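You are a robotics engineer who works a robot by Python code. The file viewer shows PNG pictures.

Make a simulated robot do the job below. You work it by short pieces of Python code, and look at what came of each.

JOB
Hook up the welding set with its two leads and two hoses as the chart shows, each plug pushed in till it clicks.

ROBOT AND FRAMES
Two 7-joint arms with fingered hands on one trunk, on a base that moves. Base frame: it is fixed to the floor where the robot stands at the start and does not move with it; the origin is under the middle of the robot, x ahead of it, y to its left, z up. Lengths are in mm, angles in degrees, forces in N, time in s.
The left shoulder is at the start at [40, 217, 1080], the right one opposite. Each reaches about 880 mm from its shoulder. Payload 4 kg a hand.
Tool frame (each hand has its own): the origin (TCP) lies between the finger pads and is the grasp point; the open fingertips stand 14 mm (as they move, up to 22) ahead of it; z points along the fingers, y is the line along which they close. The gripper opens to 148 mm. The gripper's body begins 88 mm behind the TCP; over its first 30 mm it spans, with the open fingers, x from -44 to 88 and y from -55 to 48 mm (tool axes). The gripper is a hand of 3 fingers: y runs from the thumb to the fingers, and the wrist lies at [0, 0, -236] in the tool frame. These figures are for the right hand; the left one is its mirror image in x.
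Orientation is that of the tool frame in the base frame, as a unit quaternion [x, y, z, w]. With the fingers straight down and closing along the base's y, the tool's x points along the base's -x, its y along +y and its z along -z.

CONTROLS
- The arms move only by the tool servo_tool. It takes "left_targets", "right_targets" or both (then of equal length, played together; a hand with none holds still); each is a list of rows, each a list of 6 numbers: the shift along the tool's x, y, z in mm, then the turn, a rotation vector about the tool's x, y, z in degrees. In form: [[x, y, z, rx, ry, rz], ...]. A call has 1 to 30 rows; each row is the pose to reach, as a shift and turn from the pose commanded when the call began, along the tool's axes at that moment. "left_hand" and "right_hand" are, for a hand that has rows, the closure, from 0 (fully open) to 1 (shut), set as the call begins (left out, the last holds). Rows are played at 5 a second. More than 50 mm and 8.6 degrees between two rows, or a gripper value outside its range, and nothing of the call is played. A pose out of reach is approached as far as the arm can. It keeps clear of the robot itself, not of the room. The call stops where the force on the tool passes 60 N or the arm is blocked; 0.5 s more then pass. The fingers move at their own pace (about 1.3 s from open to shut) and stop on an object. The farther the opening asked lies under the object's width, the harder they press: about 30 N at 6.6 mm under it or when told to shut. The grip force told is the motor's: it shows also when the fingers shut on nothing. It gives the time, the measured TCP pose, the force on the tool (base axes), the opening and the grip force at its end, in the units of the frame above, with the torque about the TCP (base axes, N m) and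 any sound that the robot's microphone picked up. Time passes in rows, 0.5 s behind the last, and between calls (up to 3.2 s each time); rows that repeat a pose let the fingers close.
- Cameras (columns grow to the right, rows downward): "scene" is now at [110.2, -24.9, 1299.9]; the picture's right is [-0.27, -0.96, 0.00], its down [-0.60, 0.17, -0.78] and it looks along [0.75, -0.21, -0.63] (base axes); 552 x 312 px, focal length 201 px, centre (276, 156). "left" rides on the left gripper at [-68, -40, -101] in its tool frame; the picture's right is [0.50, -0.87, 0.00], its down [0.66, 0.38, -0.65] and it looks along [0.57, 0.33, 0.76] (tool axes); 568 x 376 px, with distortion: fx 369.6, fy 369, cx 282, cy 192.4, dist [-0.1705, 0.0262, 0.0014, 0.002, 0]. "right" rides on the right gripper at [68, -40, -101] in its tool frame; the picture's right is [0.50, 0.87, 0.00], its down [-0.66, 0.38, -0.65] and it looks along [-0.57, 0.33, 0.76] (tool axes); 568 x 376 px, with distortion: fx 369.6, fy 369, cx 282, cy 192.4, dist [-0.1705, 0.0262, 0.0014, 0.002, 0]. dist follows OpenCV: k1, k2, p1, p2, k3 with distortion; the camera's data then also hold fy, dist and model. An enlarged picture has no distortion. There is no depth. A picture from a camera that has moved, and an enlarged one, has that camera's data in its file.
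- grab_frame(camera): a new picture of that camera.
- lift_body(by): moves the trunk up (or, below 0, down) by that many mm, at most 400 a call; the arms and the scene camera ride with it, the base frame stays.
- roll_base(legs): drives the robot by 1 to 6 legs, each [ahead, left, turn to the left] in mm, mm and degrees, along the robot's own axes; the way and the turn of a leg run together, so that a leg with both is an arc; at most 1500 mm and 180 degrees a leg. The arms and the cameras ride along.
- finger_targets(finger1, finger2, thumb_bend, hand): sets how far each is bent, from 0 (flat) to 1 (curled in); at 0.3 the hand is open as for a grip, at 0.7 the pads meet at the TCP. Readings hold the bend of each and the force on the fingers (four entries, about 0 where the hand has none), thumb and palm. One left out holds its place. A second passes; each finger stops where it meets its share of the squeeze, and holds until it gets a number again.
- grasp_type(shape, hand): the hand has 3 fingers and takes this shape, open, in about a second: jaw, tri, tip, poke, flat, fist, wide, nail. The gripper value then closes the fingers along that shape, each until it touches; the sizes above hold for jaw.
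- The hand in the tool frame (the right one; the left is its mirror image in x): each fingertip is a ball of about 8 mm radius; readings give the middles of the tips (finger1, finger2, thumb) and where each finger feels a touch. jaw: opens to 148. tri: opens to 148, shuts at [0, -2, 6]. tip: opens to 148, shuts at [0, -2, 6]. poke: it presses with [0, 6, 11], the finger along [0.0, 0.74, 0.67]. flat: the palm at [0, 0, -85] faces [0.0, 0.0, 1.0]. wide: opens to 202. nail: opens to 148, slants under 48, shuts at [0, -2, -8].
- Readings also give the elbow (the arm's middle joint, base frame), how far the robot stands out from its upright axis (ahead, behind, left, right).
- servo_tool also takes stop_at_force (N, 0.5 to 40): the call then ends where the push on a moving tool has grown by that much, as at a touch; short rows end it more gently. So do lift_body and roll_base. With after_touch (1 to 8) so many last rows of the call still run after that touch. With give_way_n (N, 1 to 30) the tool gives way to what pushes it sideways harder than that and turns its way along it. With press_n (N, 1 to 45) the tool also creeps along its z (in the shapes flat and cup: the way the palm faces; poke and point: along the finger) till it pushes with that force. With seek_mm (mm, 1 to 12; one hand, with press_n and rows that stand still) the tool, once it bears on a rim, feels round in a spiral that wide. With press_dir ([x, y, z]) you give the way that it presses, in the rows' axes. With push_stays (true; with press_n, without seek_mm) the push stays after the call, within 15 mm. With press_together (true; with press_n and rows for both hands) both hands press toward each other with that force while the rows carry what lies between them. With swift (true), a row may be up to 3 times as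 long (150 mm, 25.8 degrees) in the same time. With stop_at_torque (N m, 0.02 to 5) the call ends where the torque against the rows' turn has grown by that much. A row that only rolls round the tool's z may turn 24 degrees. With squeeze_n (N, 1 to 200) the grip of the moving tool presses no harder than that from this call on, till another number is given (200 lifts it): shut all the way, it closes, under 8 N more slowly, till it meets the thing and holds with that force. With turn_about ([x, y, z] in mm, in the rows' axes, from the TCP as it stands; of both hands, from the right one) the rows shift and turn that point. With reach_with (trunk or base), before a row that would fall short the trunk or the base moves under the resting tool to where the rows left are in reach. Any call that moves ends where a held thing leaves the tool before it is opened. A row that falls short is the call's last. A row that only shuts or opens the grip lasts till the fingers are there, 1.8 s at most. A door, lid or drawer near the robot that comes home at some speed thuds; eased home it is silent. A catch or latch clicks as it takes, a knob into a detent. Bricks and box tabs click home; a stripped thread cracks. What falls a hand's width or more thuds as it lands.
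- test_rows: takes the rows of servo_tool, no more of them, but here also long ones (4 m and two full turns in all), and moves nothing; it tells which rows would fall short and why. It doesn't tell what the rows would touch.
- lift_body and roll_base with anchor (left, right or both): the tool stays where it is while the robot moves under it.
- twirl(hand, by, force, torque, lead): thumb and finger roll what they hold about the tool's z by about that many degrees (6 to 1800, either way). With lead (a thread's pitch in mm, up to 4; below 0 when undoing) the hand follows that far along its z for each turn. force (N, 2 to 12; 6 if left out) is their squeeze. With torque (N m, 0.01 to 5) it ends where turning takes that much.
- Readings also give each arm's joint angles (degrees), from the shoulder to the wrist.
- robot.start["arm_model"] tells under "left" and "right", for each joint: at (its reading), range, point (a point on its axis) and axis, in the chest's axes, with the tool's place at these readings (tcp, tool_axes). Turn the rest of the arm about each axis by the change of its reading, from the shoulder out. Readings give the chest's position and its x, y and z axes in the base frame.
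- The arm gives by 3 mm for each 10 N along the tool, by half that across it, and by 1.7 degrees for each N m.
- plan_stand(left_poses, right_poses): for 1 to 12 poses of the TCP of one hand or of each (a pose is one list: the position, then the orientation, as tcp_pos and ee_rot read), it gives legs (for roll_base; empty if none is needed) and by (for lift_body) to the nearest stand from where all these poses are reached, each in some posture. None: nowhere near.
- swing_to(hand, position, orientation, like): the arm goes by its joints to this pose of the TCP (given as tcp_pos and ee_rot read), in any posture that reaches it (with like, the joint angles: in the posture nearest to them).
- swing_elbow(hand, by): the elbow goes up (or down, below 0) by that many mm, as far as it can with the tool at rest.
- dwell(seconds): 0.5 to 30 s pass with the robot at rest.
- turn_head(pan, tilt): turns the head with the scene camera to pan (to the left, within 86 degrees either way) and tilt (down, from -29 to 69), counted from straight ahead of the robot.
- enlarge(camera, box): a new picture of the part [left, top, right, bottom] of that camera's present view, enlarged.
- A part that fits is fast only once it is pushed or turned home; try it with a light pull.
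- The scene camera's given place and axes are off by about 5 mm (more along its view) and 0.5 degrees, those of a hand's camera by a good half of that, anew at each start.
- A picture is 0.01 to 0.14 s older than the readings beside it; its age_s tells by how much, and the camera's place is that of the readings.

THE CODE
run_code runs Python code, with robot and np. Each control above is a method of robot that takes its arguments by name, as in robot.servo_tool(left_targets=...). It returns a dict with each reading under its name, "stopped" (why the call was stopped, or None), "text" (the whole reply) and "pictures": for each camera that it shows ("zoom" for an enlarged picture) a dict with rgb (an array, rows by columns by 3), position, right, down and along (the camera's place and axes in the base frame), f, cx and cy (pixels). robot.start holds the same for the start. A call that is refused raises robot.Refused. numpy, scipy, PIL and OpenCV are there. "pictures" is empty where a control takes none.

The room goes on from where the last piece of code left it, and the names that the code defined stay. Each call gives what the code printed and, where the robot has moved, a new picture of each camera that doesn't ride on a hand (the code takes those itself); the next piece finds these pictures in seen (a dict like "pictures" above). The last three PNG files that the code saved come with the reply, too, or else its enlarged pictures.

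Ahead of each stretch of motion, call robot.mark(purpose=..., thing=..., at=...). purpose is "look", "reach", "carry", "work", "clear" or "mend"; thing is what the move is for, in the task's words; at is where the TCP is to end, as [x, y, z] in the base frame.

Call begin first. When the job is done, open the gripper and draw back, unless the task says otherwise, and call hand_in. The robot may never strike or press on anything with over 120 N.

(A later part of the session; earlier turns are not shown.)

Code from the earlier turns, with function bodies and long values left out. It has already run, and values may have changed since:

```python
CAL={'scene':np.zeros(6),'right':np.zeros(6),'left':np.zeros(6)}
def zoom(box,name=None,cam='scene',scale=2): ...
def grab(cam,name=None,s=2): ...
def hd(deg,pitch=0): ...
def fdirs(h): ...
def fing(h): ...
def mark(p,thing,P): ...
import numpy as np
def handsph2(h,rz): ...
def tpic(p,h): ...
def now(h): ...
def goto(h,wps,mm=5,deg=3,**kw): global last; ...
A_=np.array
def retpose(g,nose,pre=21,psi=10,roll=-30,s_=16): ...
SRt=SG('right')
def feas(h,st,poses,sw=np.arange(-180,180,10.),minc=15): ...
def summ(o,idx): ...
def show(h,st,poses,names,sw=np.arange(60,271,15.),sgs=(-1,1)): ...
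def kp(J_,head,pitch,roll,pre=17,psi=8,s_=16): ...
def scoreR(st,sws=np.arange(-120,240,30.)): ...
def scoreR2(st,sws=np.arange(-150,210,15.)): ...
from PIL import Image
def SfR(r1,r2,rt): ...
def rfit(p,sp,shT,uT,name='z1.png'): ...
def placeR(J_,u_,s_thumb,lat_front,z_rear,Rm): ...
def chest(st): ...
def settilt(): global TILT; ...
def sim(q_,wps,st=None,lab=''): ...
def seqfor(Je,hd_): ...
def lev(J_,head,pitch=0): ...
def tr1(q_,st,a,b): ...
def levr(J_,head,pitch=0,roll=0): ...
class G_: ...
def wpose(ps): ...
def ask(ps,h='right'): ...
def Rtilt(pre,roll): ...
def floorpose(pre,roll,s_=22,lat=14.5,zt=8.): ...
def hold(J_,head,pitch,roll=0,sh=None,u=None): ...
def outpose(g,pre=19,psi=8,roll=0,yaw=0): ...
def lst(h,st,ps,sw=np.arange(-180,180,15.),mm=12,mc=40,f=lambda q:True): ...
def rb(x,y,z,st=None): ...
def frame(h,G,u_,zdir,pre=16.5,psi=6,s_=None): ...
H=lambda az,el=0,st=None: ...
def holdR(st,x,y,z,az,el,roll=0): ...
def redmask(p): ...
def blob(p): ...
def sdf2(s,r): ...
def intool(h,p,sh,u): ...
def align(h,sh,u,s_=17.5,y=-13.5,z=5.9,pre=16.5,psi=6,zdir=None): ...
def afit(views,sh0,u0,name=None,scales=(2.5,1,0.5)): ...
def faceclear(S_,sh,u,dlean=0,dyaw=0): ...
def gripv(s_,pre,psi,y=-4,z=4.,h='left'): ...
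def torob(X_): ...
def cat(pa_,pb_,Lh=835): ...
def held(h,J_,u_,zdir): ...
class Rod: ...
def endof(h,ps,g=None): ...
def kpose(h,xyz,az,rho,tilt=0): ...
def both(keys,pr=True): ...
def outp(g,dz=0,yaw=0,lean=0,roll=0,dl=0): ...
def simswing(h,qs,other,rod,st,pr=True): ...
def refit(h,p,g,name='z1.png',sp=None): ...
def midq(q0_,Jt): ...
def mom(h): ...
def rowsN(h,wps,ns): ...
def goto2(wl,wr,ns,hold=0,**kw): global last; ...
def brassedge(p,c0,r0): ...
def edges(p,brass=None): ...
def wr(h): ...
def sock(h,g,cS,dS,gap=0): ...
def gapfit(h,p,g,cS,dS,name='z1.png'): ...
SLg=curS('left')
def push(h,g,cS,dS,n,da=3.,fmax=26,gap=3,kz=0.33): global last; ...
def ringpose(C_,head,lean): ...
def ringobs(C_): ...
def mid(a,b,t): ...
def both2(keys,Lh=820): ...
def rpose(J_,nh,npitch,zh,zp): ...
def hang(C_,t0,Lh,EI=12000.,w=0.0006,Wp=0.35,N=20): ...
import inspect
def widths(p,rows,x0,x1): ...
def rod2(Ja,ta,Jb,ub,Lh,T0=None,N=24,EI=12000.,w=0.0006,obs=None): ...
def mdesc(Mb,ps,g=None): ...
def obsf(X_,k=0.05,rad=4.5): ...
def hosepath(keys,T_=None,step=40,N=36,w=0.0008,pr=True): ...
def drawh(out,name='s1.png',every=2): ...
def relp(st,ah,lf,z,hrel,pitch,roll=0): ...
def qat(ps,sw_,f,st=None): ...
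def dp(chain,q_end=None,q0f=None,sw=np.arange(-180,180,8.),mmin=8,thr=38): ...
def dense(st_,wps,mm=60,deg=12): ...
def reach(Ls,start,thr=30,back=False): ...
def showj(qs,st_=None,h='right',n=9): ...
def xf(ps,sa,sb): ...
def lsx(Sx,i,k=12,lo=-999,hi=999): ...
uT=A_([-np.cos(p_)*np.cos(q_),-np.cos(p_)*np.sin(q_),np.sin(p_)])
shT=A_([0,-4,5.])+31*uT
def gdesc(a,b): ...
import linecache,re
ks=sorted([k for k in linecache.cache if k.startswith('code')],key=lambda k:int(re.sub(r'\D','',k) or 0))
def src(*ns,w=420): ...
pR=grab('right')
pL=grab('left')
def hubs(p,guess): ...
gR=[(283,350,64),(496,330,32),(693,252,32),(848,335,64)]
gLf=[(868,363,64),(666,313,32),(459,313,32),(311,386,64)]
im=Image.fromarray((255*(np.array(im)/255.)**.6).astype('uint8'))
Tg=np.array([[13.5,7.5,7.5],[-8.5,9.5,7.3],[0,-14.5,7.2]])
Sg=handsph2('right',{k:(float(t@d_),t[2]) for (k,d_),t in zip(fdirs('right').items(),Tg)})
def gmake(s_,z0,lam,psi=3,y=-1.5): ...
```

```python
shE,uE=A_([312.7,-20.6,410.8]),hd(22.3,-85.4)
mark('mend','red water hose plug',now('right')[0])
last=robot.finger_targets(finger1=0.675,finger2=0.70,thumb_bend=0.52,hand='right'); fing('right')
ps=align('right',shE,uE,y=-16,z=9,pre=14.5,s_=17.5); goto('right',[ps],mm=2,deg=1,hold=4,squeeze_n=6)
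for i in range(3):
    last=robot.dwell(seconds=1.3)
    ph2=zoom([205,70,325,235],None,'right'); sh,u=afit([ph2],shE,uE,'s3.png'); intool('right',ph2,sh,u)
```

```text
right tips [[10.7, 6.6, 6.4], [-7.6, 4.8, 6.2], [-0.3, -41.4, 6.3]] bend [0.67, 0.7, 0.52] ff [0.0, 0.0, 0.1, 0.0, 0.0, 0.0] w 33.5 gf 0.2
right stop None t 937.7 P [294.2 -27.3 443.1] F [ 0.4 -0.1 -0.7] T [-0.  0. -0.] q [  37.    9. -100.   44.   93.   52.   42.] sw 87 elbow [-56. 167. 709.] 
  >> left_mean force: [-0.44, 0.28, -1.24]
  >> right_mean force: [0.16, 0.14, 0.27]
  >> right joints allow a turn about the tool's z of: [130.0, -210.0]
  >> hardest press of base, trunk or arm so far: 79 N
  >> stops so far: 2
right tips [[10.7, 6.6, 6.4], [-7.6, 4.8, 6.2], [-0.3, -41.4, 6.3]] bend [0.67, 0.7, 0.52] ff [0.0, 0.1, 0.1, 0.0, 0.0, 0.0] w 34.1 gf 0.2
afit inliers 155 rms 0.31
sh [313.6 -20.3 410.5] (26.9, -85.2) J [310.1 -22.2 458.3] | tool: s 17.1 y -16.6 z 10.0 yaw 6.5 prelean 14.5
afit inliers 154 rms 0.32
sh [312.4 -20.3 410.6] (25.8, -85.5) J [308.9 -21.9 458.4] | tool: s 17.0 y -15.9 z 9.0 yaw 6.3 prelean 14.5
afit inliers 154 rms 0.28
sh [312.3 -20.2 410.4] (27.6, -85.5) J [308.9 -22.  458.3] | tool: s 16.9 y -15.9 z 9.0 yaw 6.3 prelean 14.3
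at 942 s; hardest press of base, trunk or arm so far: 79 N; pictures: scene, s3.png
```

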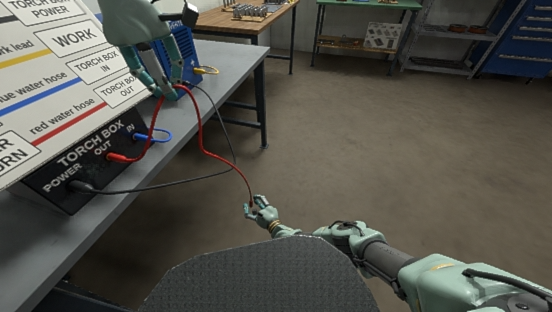

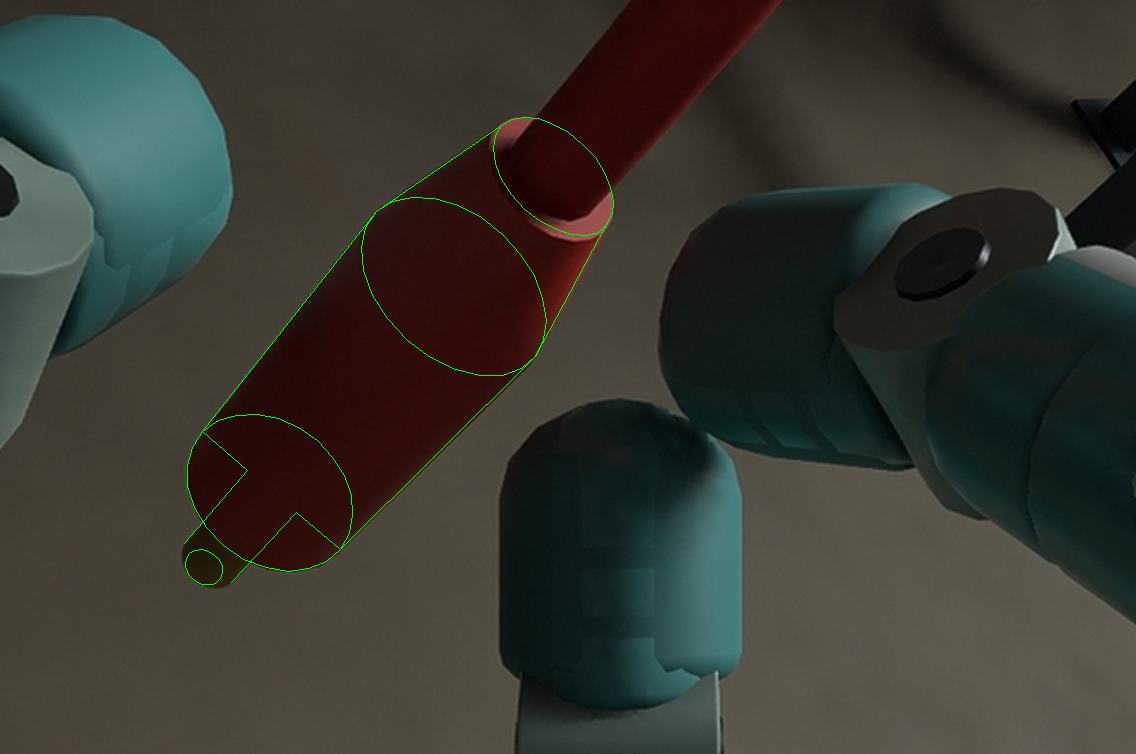

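```python
ps=align('right',sh,u,y=-12.8,z=8.9,pre=14.3,s_=17.8); goto('right',[ps],mm=2,deg=1,hold=1)
ph2=zoom([205,70,325,235],None,'right'); sh,u=afit([ph2],sh,u,None); a_,b_=intool('right',ph2,sh,u)
J_=a_-48*b_; s_=-J_[0]/b_[0]; zz=(J_+s_*b_)[2]
if 8<zz<9.8 and 16.5<s_<19.5:
    last=robot.finger_targets(thumb_bend=0.8,hand='right'); fing('right'); print(last.get('right_touch'))
    ph2=zoom([205,70,335,235],'s3.png','right'); sh,u=afit([ph2],sh+now('right')[1]@A_([0,4,0.]),u,'s2.png'); gR_=intool('right',ph2,sh,u)
```

```text
right stop None t 942.8 P [296.2 -26.6 442.3] F [-0.2  1.   0.4] T [0. 0. 0.] q [  37.    9. -100.   43.   93.   52.   43.] sw 87 elbow [-53. 173. 708.] 
  >> right joints allow a turn about the tool's z of: [130.0, -210.0]
  >> hardest press of base, trunk or arm so far: 79 N
  >> stops so far: 2
right tips [[10.7, 6.6, 6.4], [-7.6, 4.8, 6.2], [-0.3, -41.4, 6.3]] bend [0.67, 0.7, 0.52] ff [0.0, 0.1, 0.0, 0.0, 0.1, 0.1] w 34.1 gf 0.1
afit inliers 153 rms 0.32
sh [313.2 -20.9 411.9] (26.6, -85.5) J [309.9 -22.6 459.8] | tool: s 17.6 y -13.6 z 8.7 yaw 6.0 prelean 14.1
right tips [[10.7, 6.6, 6.4], [-7.6, 4.8, 6.2], [-0.5, -27.2, 6.9]] bend [0.67, 0.7, 0.61] ff [0.0, 0.0, 0.1, 0.0, 0.0, 0.0] w 20.3 gf 0.0
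None
afit inliers 134 rms 0.46
sh [310.2 -23.6 412.8] (22.7, -85.9) J [307.1 -25.  460.7] | tool: s 18.2 y -9.7 z 8.0 yaw 5.4 prelean 14.2
at 945 s; hardest press of base, trunk or arm so far: 79 N; pictures: scene, s3.png, s2.png
```

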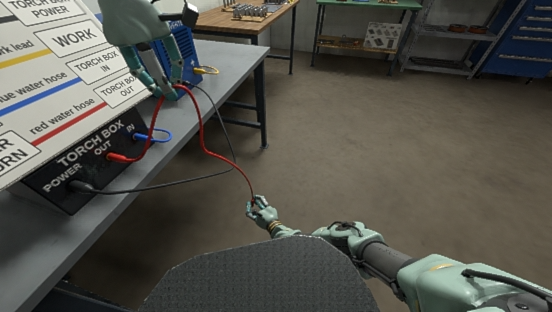

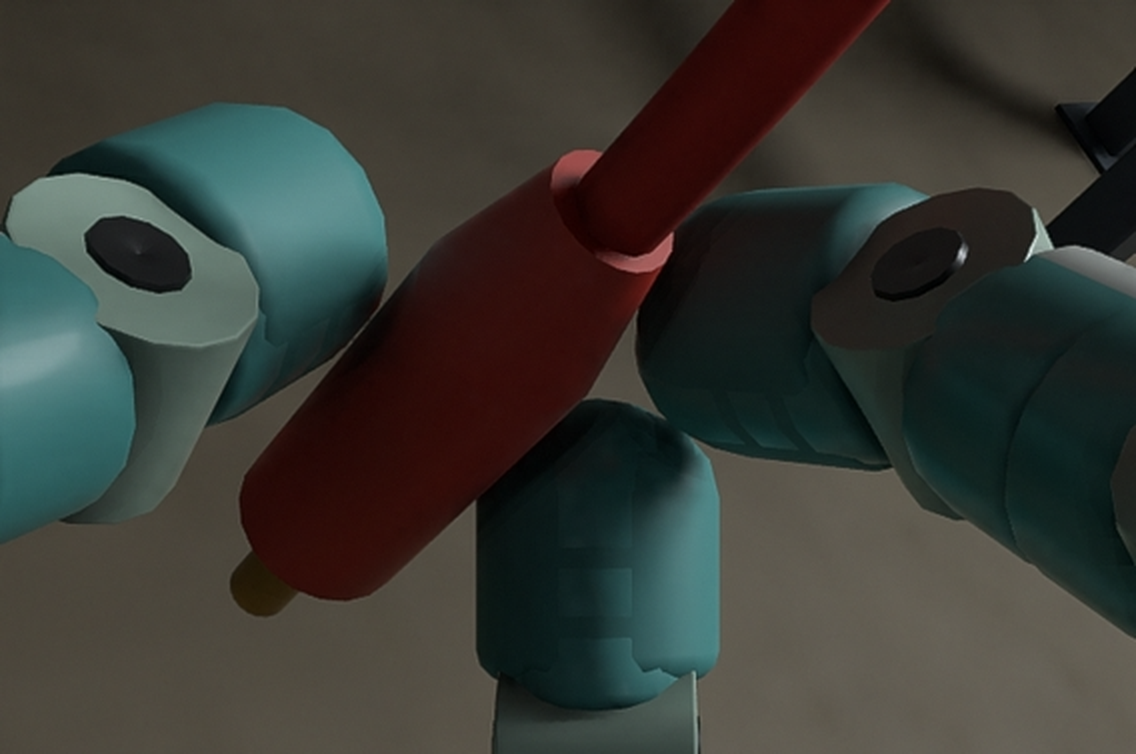

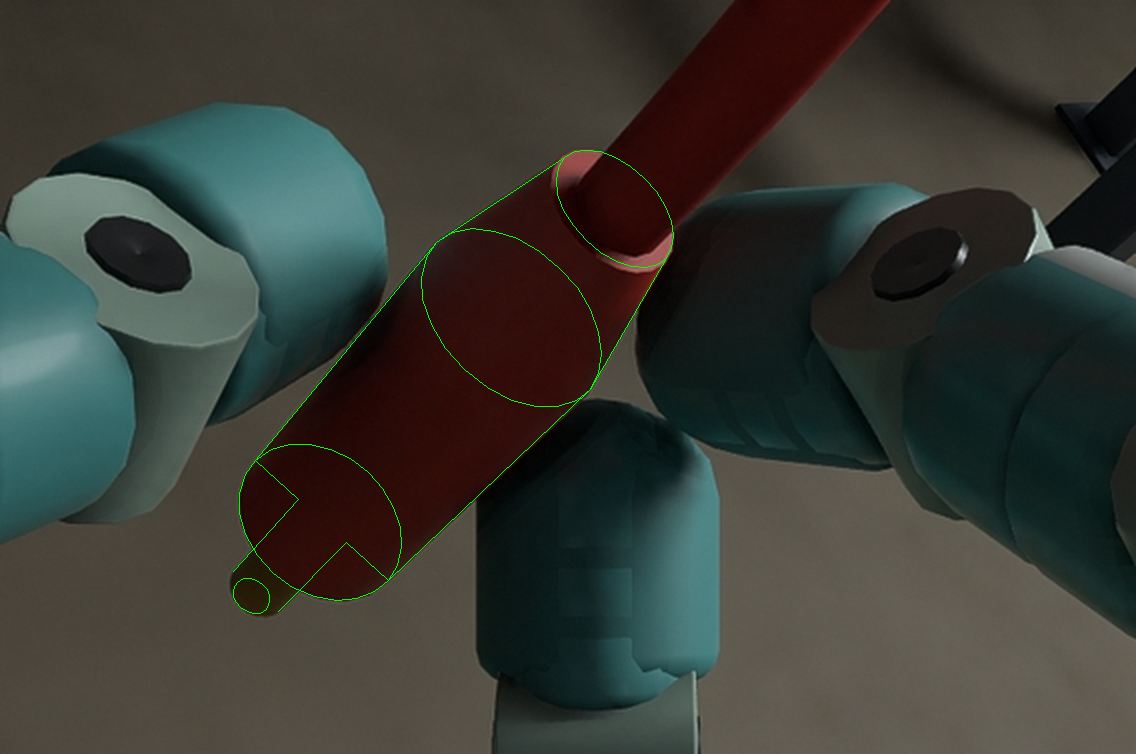

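```python
last=robot.dwell(seconds=0.5); fing('right'); print(last.get('right_touch'))
ph2=zoom([205,70,335,235],None,'right'); sh,u=afit([ph2],sh+now('right')[1]@A_([0,1,0.]),u,'s2.png'); gR_=intool('right',ph2,sh,u)
def touchfit(g):
    out=[]
    for t in last.get('right_touch') or []:
        if t is None: continue
        v=A_(t)-(g[0]-48*g[1]); s_=v@g[1]; w=v-s_*g[1]; out.append((round(s_,1),w.round(1).tolist(),round(np.linalg.norm(w),1)))
    print(out)
touchfit(gR_)
```

```text
right tips [[10.7, 6.6, 6.4], [-7.4, 4.4, 6.4], [0.1, -23.3, 6.4]] bend [0.67, 0.69, 0.63] ff [0.1, 3.0, 0.1, 0.1, 3.0, 0.0] w 17.5 gf 3.3
[None, [-6.6, -2.6, 6.0], [-0.2, -17.3, 5.7]]
afit inliers 126 rms 0.42
sh [310.5 -24.3 412.6] (37.8, -83.0) J [305.9 -27.8 460.2] | tool: s 18.0 y -7.7 z 8.8 yaw 8.7 prelean 13.7
[(np.float64(22.9), [-1.9, 5.8, -4.0], np.float64(7.3)), (np.float64(18.8), [0.6, -9.5, -3.3], np.float64(10.1))]
at 945 s; hardest press of base, trunk or arm so far: 79 N; pictures: scene, s2.png
```

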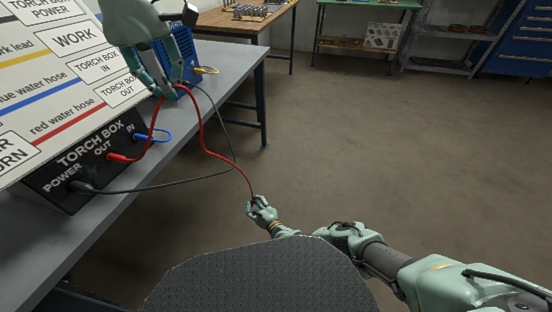

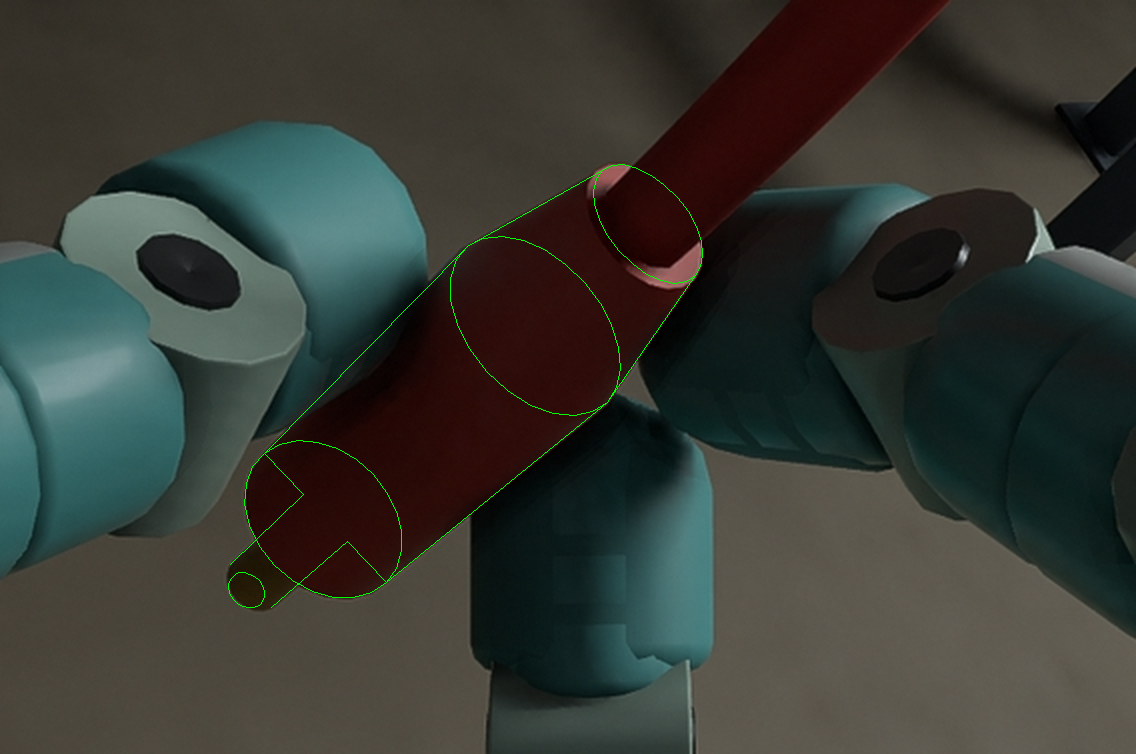

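```python
last=robot.servo_tool(right_targets=[[0,0,0,0,0,0]]*3,squeeze_n=16); fing('right'); print(last.get('right_touch'))
if last['right_grip_force']<9:
    last=robot.finger_targets(thumb_bend=0.8,hand='right'); fing('right'); print(last.get('right_touch'))
ph2=zoom([205,70,335,235],None,'right'); sh,u=afit([ph2],sh+now('right')[1]@A_([0,2,0.]),u,'s2.png'); gR_=intool('right',ph2,sh,u); touchfit(gR_)
```

```text
right tips [[10.7, 6.6, 6.4], [-7.2, 5.1, 6.1], [0.1, -23.3, 6.4]] bend [0.67, 0.7, 0.63] ff [0.1, 2.2, 0.0, 0.1, 2.3, 0.0] w 16.9 gf 1.9
[None, [-7.0, -1.8, 4.3], [-0.6, -15.8, 4.3]]
right tips [[13.3, 6.0, 6.6], [-6.8, 5.3, 7.5], [-0.1, -20.8, 8.3]] bend [0.66, 0.69, 0.65] ff [2.2, 6.4, 0.0, 0.1, 8.6, 0.0] w 14.1 gf 8.3
[[11.6, 0.2, 5.7], [-6.0, 0.9, 7.3], [-0.7, -15.1, 6.6]]
afit inliers 117 rms 0.47
sh [308.6 -27.8 412.7] (8.8, -85.4) J [304.7 -28.4 460.6] | tool: s 18.2 y -5.5 z 8.9 yaw 5.3 prelean 15.4
[(np.float64(5.7), [-0.4, 4.6, 0.2], np.float64(4.6)), (np.float64(23.0), [-1.4, 6.8, -2.8], np.float64(7.5)), (np.float64(19.1), [0.2, -9.5, -2.5], np.float64(9.8))]
at 947 s; hardest press of base, trunk or arm so far: 79 N; pictures: scene, s2.png
```

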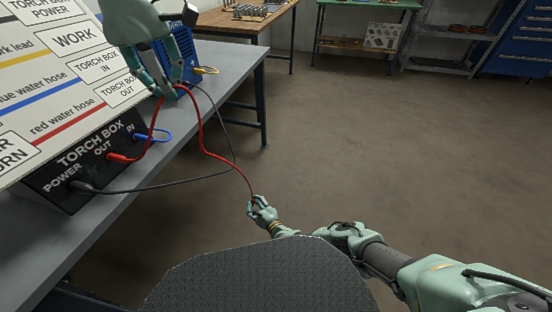

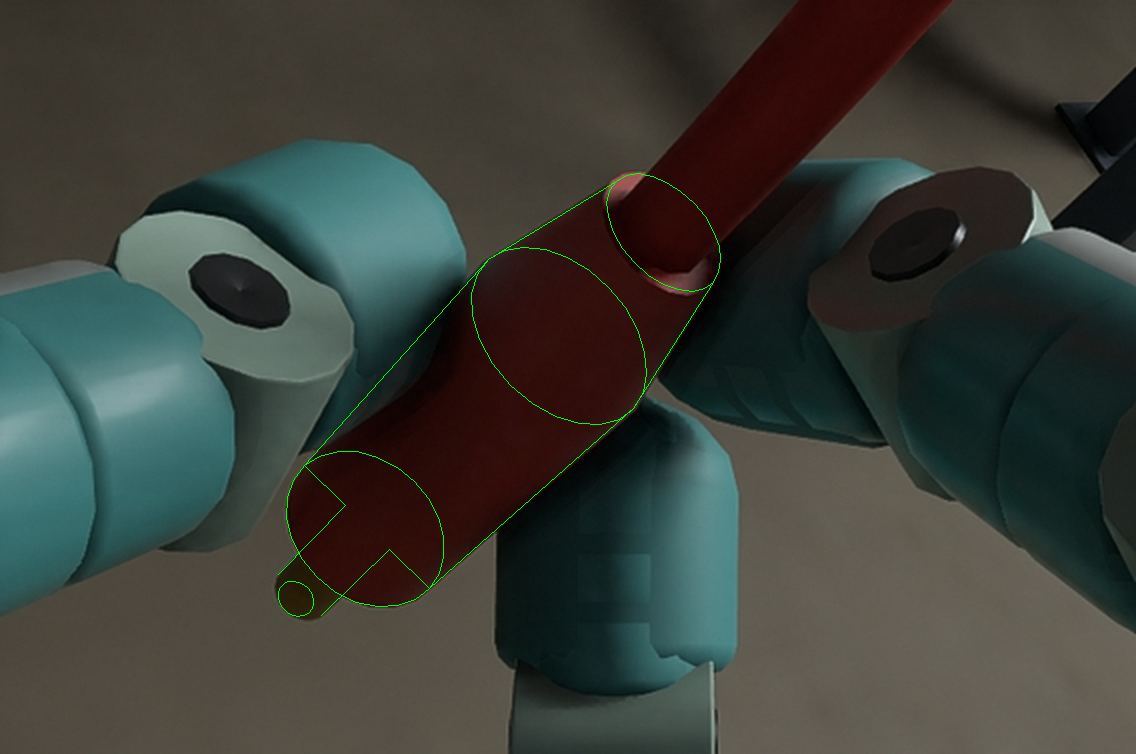

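```python
def gfit(name='s2.png',dy=0):
    global gR_,shT,uT
    p=zoom([205,70,335,235],None,'right'); P_,R_=tpic(p,'right'); a,b=afit([p],P_+R_@(gR_[0]+A_([0,dy,0.])),R_@gR_[1],name); gR_=intool('right',p,a,b); shT,uT=gR_; return p
last=robot.servo_tool(right_targets=[[0,0,0,0,0,0]],squeeze_n=28); fing('right'); print(last.get('right_touch')); gfit(None,1)
last=robot.finger_targets(thumb_bend=0.8,hand='right'); fing('right'); print(last.get('right_touch')); gfit(None,2)
last=robot.dwell(seconds=1); fing('right'); print(last.get('right_touch')); gfit(); touchfit(gR_)
```

```text
right tips [[9.5, 8.5, 5.2], [-8.8, 4.4, 6.1], [-0.1, -20.8, 8.3]] bend [0.68, 0.69, 0.65] ff [1.1, 7.8, 0.0, 0.0, 8.5, 0.0] w 14.7 gf 8.5
[[8.9, 0.7, 3.3], [-7.9, 0.2, 5.8], [-2.3, -14.1, 5.7]]
afit inliers 65 rms 0.40
sh [311.2 -28.9 412.2] (355.2, -77.3) J [300.8 -28.1 459.1] | tool: s 16.7 y -4.2 z 7.6 yaw 9.6 prelean 22.5
right tips [[15.3, 5.0, 7.5], [-5.2, 12.7, 6.6], [-0.8, -12.5, 6.1]] bend [0.66, 0.68, 0.68] ff [3.6, 12.0, 0.0, 0.0, 15.9, 0.0] w 8.1 gf 15.8
[[13.9, 3.9, 2.7], [-4.6, 7.8, 5.4], [-0.9, -7.6, 4.7]]
afit inliers 10 rms 0.47
sh [309.2 -33.9 411.5] (353.4, -77.0) J [298.5 -32.6 458.3] | tool: s 16.1 y 0.8 z 8.9 yaw 9.4 prelean 23.0
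right tips [[17.0, 2.3, 5.3], [-7.8, 9.4, 7.2], [-0.1, -13.8, 7.1]] bend [0.66, 0.68, 0.68] ff [1.9, 13.1, 0.0, 0.0, 15.8, 0.1] w 8.0 gf 15.5
[[17.2, 0.5, -0.3], [-6.9, 4.6, 5.4], [-1.2, -10.6, 5.8]]
afit inliers 98 rms 0.42
sh [306.9 -31.4 413.5] (339.4, -75.6) J [295.8 -27.2 460. ] | tool: s 17.0 y -1.2 z 4.1 yaw 7.0 prelean 25.9
[(np.float64(-0.5), [1.6, -0.2, 3.2], np.float64(3.6)), (np.float64(23.1), [-1.5, 6.4, -1.4], np.float64(6.7)), (np.float64(19.8), [1.3, -9.1, 0.4], np.float64(9.2))]
at 951 s; hardest press of base, trunk or arm so far: 79 N; pictures: scene, s2.png
```

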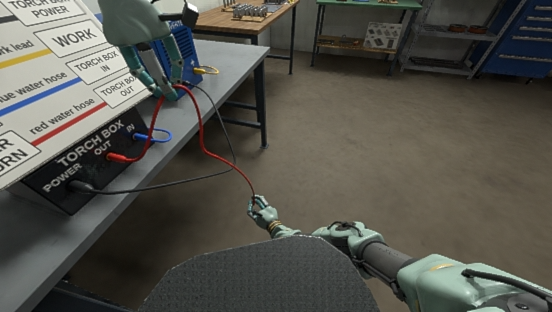

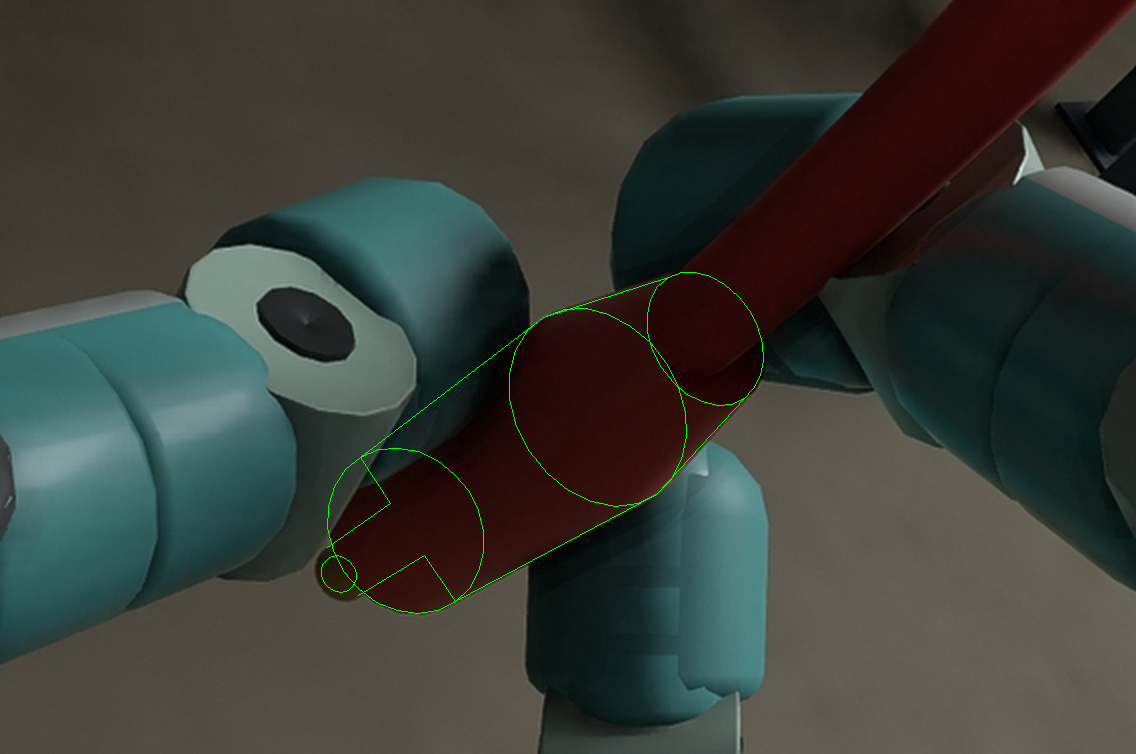

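```python
ims=[robot.enlarge(camera='right',box=[205,70,365,235]) for i in range(8)]
im=Image.new('RGB',(1136,752))
for i,r in enumerate(ims):
    t=Image.fromarray(r['pictures']['zoom']['rgb']).crop((100,0,476,376)).resize((284,284)); im.paste(t,(284*(i%4),284*(i//4)))
im=Image.fromarray((255*(np.array(im)/255.)**.6).astype('uint8')).crop((0,0,1136,568)); im.save('s1.png')
for i in range(3):
    last=robot.dwell(seconds=0.5); fing('right'); print(last.get('right_touch'))
```

```text
right tips [[15.9, 1.0, 5.8], [-7.8, 9.4, 7.2], [-0.1, -13.8, 7.1]] bend [0.67, 0.68, 0.68] ff [1.3, 13.1, 0.1, 0.0, 15.6, 0.0] w 7.3 gf 14.6
[[14.9, 0.9, 1.6], [-7.6, 4.8, 6.3], [-1.4, -9.9, 6.6]]
right tips [[15.9, 1.0, 5.8], [-7.8, 9.4, 7.2], [-0.1, -13.8, 7.1]] bend [0.67, 0.68, 0.68] ff [1.3, 13.1, 0.1, 0.1, 15.5, 0.0] w 7.3 gf 15.0
[[15.1, 1.6, 1.2], [-7.4, 5.0, 6.4], [-1.0, -10.2, 6.5]]
right tips [[15.9, 1.0, 5.8], [-7.8, 9.4, 7.2], [-0.1, -13.8, 7.1]] bend [0.67, 0.68, 0.68] ff [1.3, 13.1, 0.0, 0.0, 15.6, 0.0] w 7.3 gf 14.8
[[15.0, 0.5, 1.0], [-6.6, 4.1, 5.5], [-1.4, -8.9, 6.1]]
at 952 s; hardest press of base, trunk or arm so far: 79 N; pictures: scene, s1.png
```

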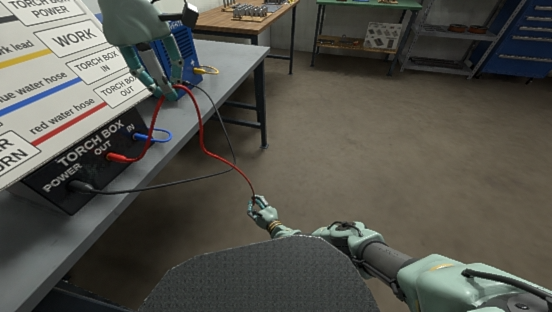

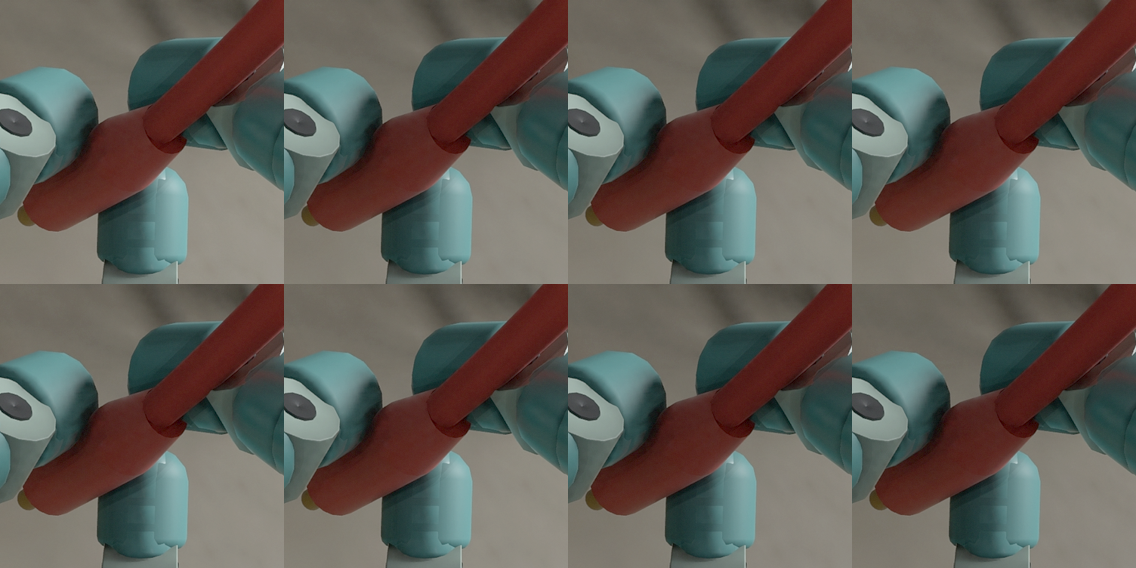

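```python
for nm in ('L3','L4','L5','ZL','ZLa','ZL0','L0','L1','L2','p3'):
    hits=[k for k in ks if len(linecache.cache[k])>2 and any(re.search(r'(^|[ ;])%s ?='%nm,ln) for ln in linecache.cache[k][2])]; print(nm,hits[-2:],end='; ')
print(); 
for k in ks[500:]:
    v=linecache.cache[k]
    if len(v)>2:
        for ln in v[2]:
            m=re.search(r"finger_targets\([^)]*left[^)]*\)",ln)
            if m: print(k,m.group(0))
print(SLg[[0,7,14]].round(1), SRt[[0,7,14]].round(1))
```

```text
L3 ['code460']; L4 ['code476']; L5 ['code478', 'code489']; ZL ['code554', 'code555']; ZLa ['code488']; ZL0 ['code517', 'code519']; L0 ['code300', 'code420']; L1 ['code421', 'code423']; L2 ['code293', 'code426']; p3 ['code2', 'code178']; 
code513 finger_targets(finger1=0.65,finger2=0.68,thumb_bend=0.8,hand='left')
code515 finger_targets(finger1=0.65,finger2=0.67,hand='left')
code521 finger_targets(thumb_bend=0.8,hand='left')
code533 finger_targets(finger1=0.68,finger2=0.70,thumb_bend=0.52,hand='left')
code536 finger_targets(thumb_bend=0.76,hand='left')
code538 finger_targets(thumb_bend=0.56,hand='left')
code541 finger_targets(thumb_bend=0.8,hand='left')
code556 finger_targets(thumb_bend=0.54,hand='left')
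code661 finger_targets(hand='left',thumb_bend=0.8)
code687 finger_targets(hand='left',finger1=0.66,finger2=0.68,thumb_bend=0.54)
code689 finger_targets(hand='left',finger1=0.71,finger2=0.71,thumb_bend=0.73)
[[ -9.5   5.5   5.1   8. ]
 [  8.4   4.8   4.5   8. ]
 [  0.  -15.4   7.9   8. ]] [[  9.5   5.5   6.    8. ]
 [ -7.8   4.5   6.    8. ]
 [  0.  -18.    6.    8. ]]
at 952 s; hardest press of base, trunk or arm so far: 79 N; pictures: none, as the robot has not moved
```

```python
mark('mend','red water hose plug',now('right')[0])
last=robot.finger_targets(finger1=0.70,finger2=0.70,thumb_bend=0.55,hand='right'); fing('right')
ps=align('right',shE,uE,y=-13.5,z=9.5,pre=15.5,s_=16.8,psi=0.5); goto('right',[ps],mm=2,deg=1.5,hold=4,squeeze_n=7)
for i in range(2):
    last=robot.dwell(seconds=1.5)
    ph2=zoom([205,70,335,235],None,'right'); sh,u=afit([ph2],shE,uE,'s3.png'); gR_=intool('right',ph2,sh,u)
```

```text
right tips [[7.5, 3.7, 6.1], [-7.2, 4.2, 6.8], [0.9, -37.3, 6.3]] bend [0.69, 0.7, 0.55] ff [0.1, 0.0, 0.0, 0.0, 0.1, 0.0] w 26.6 gf 0.1
right stop None t 955.5 P [294.2 -25.5 440.7] F [-1.1 -0.4 -0.2] T [-0.  0. -0.] q [ 37.  10. -99.  45.  94.  50.  46.] sw 86 elbow [-61. 169. 709.] 
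  >> left_mean force: [-0.17, 0.01, -1.17]
  >> right_mean force: [-0.05, -0.17, -0.13]
  >> right joints allow a turn about the tool's z of: [120.0, -220.0]
  >> hardest press of base, trunk or arm so far: 79 N
  >> stops so far: 2
right tips [[7.5, 3.7, 6.1], [-7.2, 4.2, 6.8], [0.6, -36.3, 6.1]] bend [0.69, 0.7, 0.55] ff [0.0, 0.0, 0.1, 0.0, 0.0, 0.1] w 26.3 gf 0.2
afit inliers 126 rms 0.35
sh [312.  -18.8 408.9] (21.8, -85.4) J [308.5 -20.2 456.8] | tool: s 16.0 y -15.1 z 7.6 yaw 0.4 prelean 15.7
afit inliers 130 rms 0.37
sh [312.  -18.8 408.9] (21.6, -85.4) J [308.4 -20.2 456.8] | tool: s 16.0 y -15.1 z 7.6 yaw 0.4 prelean 15.7
at 959 s; hardest press of base, trunk or arm so far: 79 N; pictures: scene, s3.png
```

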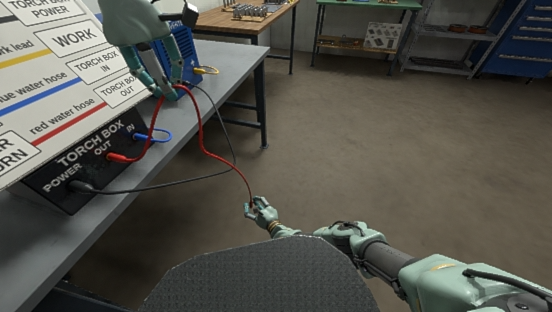

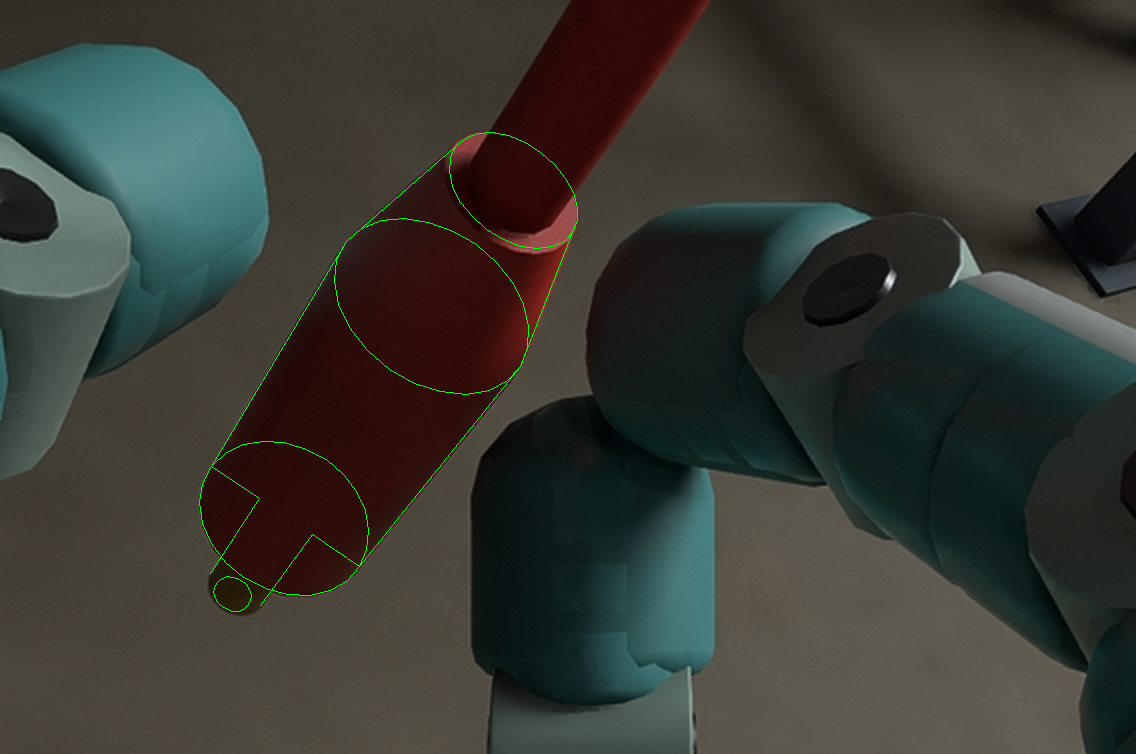

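```python
ps=align('right',sh,u,y=-12.3,z=10.0,pre=15.3,s_=17,psi=0.5); goto('right',[ps],mm=2,deg=1,hold=1)
ph2=zoom([205,70,335,235],None,'right'); sh,u=afit([ph2],sh,u,None); a_,b_=gR_=intool('right',ph2,sh,u)
J_=a_-48*b_; s_=-J_[0]/b_[0]; zz=(J_+s_*b_)[2]
if 9.2<zz<11 and 16<s_<18.5:
    last=robot.finger_targets(thumb_bend=0.8,hand='right'); fing('right')
    last=robot.dwell(seconds=0.5); fing('right'); print(last.get('right_touch')); gfit(dy=4); touchfit(gR_)
```

```text
right stop None t 959.6 P [294.4 -20.7 440.5] F [0.6 1.3 0.7] T [ 0. -0. -0.] q [ 37.  10. -99.  45.  94.  51.  45.] sw 85 elbow [-63. 171. 706.] 
  >> right joints allow a turn about the tool's z of: [120.0, -220.0]
  >> hardest press of base, trunk or arm so far: 79 N
  >> stops so far: 2
right tips [[7.5, 3.7, 6.1], [-7.2, 4.2, 6.8], [0.6, -36.3, 6.1]] bend [0.69, 0.7, 0.55] ff [0.0, 0.0, 0.0, 0.0, 0.1, 0.0] w 26.3 gf 0.1
afit inliers 136 rms 0.34
sh [311.  -20.  410.5] (24.4, -85.4) J [307.5 -21.6 458.3] | tool: s 17.2 y -11.9 z 10.6 yaw 0.6 prelean 15.2
right tips [[7.2, 6.0, 5.6], [-7.1, 6.2, 6.3], [-0.1, -21.9, 7.3]] bend [0.69, 0.69, 0.63] ff [2.6, 2.3, 0.0, 0.1, 3.9, 0.0] w 14.2 gf 4.0
right tips [[7.2, 2.4, 6.1], [-6.7, 4.1, 5.7], [0.5, -23.0, 6.4]] bend [0.7, 0.7, 0.63] ff [3.5, 3.3, 0.0, 0.1, 5.9, 0.0] w 13.5 gf 6.0
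[[5.0, -1.0, 6.0], [-6.7, -0.8, 7.1], [0.0, -18.4, 8.5]]
afit inliers 98 rms 0.42
sh [309.8 -23.3 409.4] (27.1, -84.9) J [305.9 -25.3 457.2] | tool: s 16.7 y -8.3 z 11.9 yaw 1.2 prelean 15.2
[(np.float64(10.1), [-1.3, 7.2, -4.2], np.float64(8.4)), (np.float64(21.7), [-1.8, 7.6, -6.2], np.float64(9.9)), (np.float64(16.0), [-0.7, -10.1, -3.2], np.float64(10.6))]
at 961 s; hardest press of base, trunk or arm so far: 79 N; pictures: scene, s2.png
```

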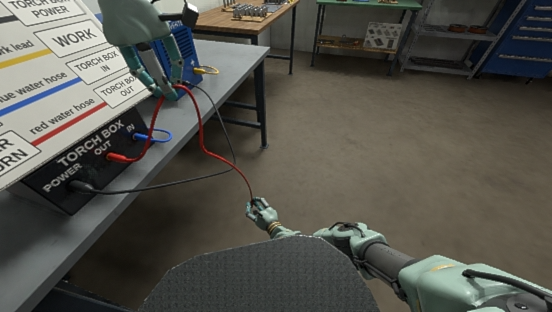

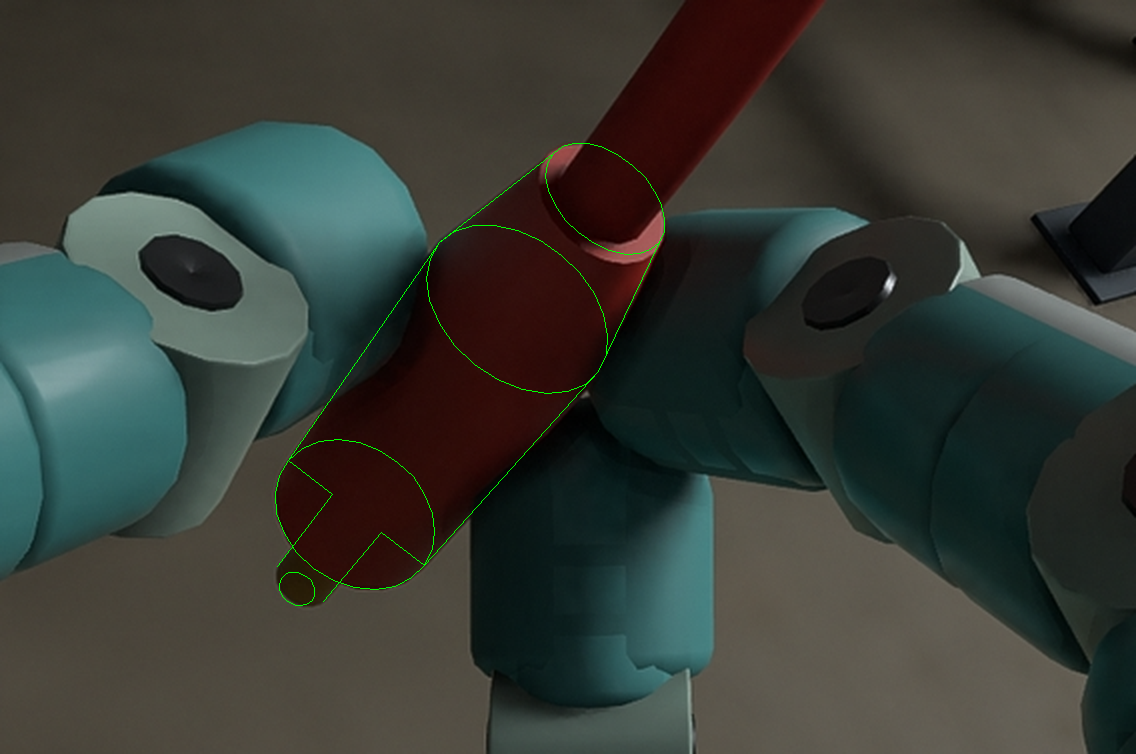

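```python
gR_=(a_+A_([0,3.5,0]),b_); gfit(None)
last=robot.servo_tool(right_targets=[[0,0,0,0,0,0]],squeeze_n=24); fing('right')
last=robot.finger_targets(thumb_bend=0.8,hand='right'); fing('right'); print(last.get('right_touch')); gfit(None,3)
last=robot.dwell(seconds=1); fing('right'); print(last.get('right_touch')); gfit(); touchfit(gR_)
```

```text
afit inliers 96 rms 0.42
sh [309.8 -23.4 409.2] (29.8, -84.9) J [306.1 -25.5 457. ] | tool: s 16.5 y -8.2 z 12.2 yaw 1.3 prelean 15.0
right tips [[7.1, 4.5, 5.3], [-6.9, 4.0, 5.8], [0.5, -23.0, 6.4]] bend [0.7, 0.7, 0.63] ff [3.7, 3.2, 0.0, 0.0, 5.8, 0.0] w 13.5 gf 6.1
right tips [[7.6, 5.8, 7.7], [-7.7, 5.3, 6.3], [-0.6, -21.0, 9.7]] bend [0.69, 0.69, 0.66] ff [7.1, 6.3, 0.1, 0.1, 13.6, 0.0] w 12.3 gf 13.8
[[6.7, -0.6, 7.4], [-7.0, -0.3, 8.2], [0.6, -15.4, 8.9]]
afit inliers 82 rms 0.43
sh [309.6 -25.7 408.1] (40.3, -84.6) J [306.1 -28.7 455.9] | tool: s 15.9 y -6.0 z 14.0 yaw 1.8 prelean 14.1
right tips [[7.0, 4.7, 6.4], [-7.7, 5.3, 6.3], [-0.6, -21.0, 9.7]] bend [0.69, 0.69, 0.66] ff [7.0, 6.3, 0.1, 0.0, 13.7, 0.1] w 12.3 gf 13.8
[[6.1, 0.4, 7.1], [-6.2, -1.0, 8.2], [-0.1, -15.5, 9.9]]
afit inliers 82 rms 0.48
sh [310.1 -25.8 407.3] (61.5, -84.2) J [307.8 -30.  455.1] | tool: s 15.5 y -6.0 z 15.6 yaw 2.1 prelean 12.0
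[(np.float64(7.5), [-1.7, 6.1, -6.9], np.float64(9.4)), (np.float64(19.8), [-2.0, 5.1, -8.3], np.float64(10.0)), (np.float64(14.7), [-0.8, -9.5, -5.6], np.float64(11.1))]
at 964 s; hardest press of base, trunk or arm so far: 79 N; pictures: scene, s2.png
```

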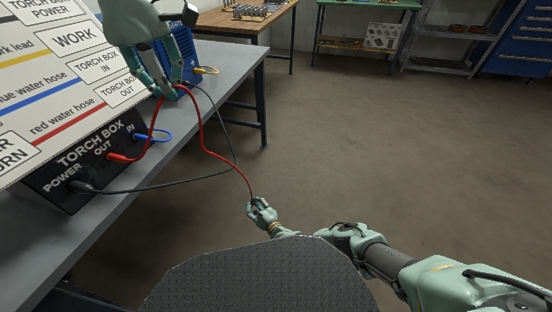

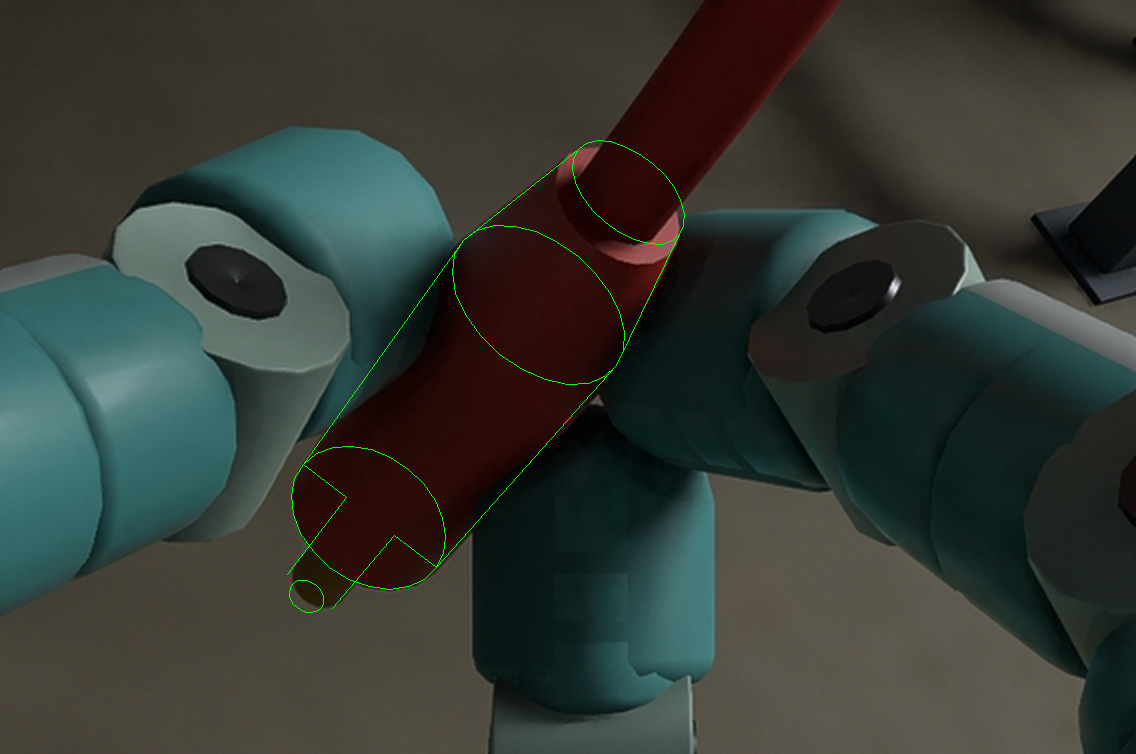

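```python
def bz(name='s2.png',box=[215,85,335,225],g=.55,cam='right'):
    p=zoom(box,None,cam); im=Image.fromarray((255*(p['rgb']/255.)**g).astype('uint8')); im.resize((im.width*2,im.height*2),Image.LANCZOS).save(name); return p
pA=bz('s1.png')
last=robot.servo_tool(right_targets=[[0,0,0,0,0,0]],squeeze_n=40); fing('right')
last=robot.finger_targets(thumb_bend=0.8,hand='right'); fing('right'); print(last.get('right_touch'))
last=robot.dwell(seconds=0.5); fing('right'); print(last.get('right_touch')); pB=bz('s2.png')
```

```text
right tips [[7.8, 3.7, 6.3], [-7.6, 3.6, 6.4], [0.1, -22.6, 8.3]] bend [0.7, 0.7, 0.66] ff [8.0, 7.8, 0.0, 0.1, 15.2, 0.0] w 12.3 gf 15.5
right tips [[8.9, 12.6, 8.0], [-6.6, 13.8, 7.1], [0.7, -12.0, 7.0]] bend [0.65, 0.67, 0.69] ff [11.1, 10.5, 0.0, 0.0, 22.5, 0.0] w 11.5 gf 22.2
[[8.3, 7.7, 6.6], [-6.1, 9.0, 8.1], [0.2, -6.9, 8.4]]
right tips [[9.9, 11.8, 7.9], [-6.0, 13.4, 6.9], [-0.1, -12.7, 7.2]] bend [0.65, 0.67, 0.69] ff [11.5, 10.7, 0.0, 0.0, 22.8, 0.0] w 11.4 gf 22.3
[[7.8, 7.2, 6.2], [-5.7, 8.4, 8.7], [0.0, -7.6, 7.7]]
at 967 s; hardest press of base, trunk or arm so far: 79 N; pictures: scene, s1.png, s2.png
```

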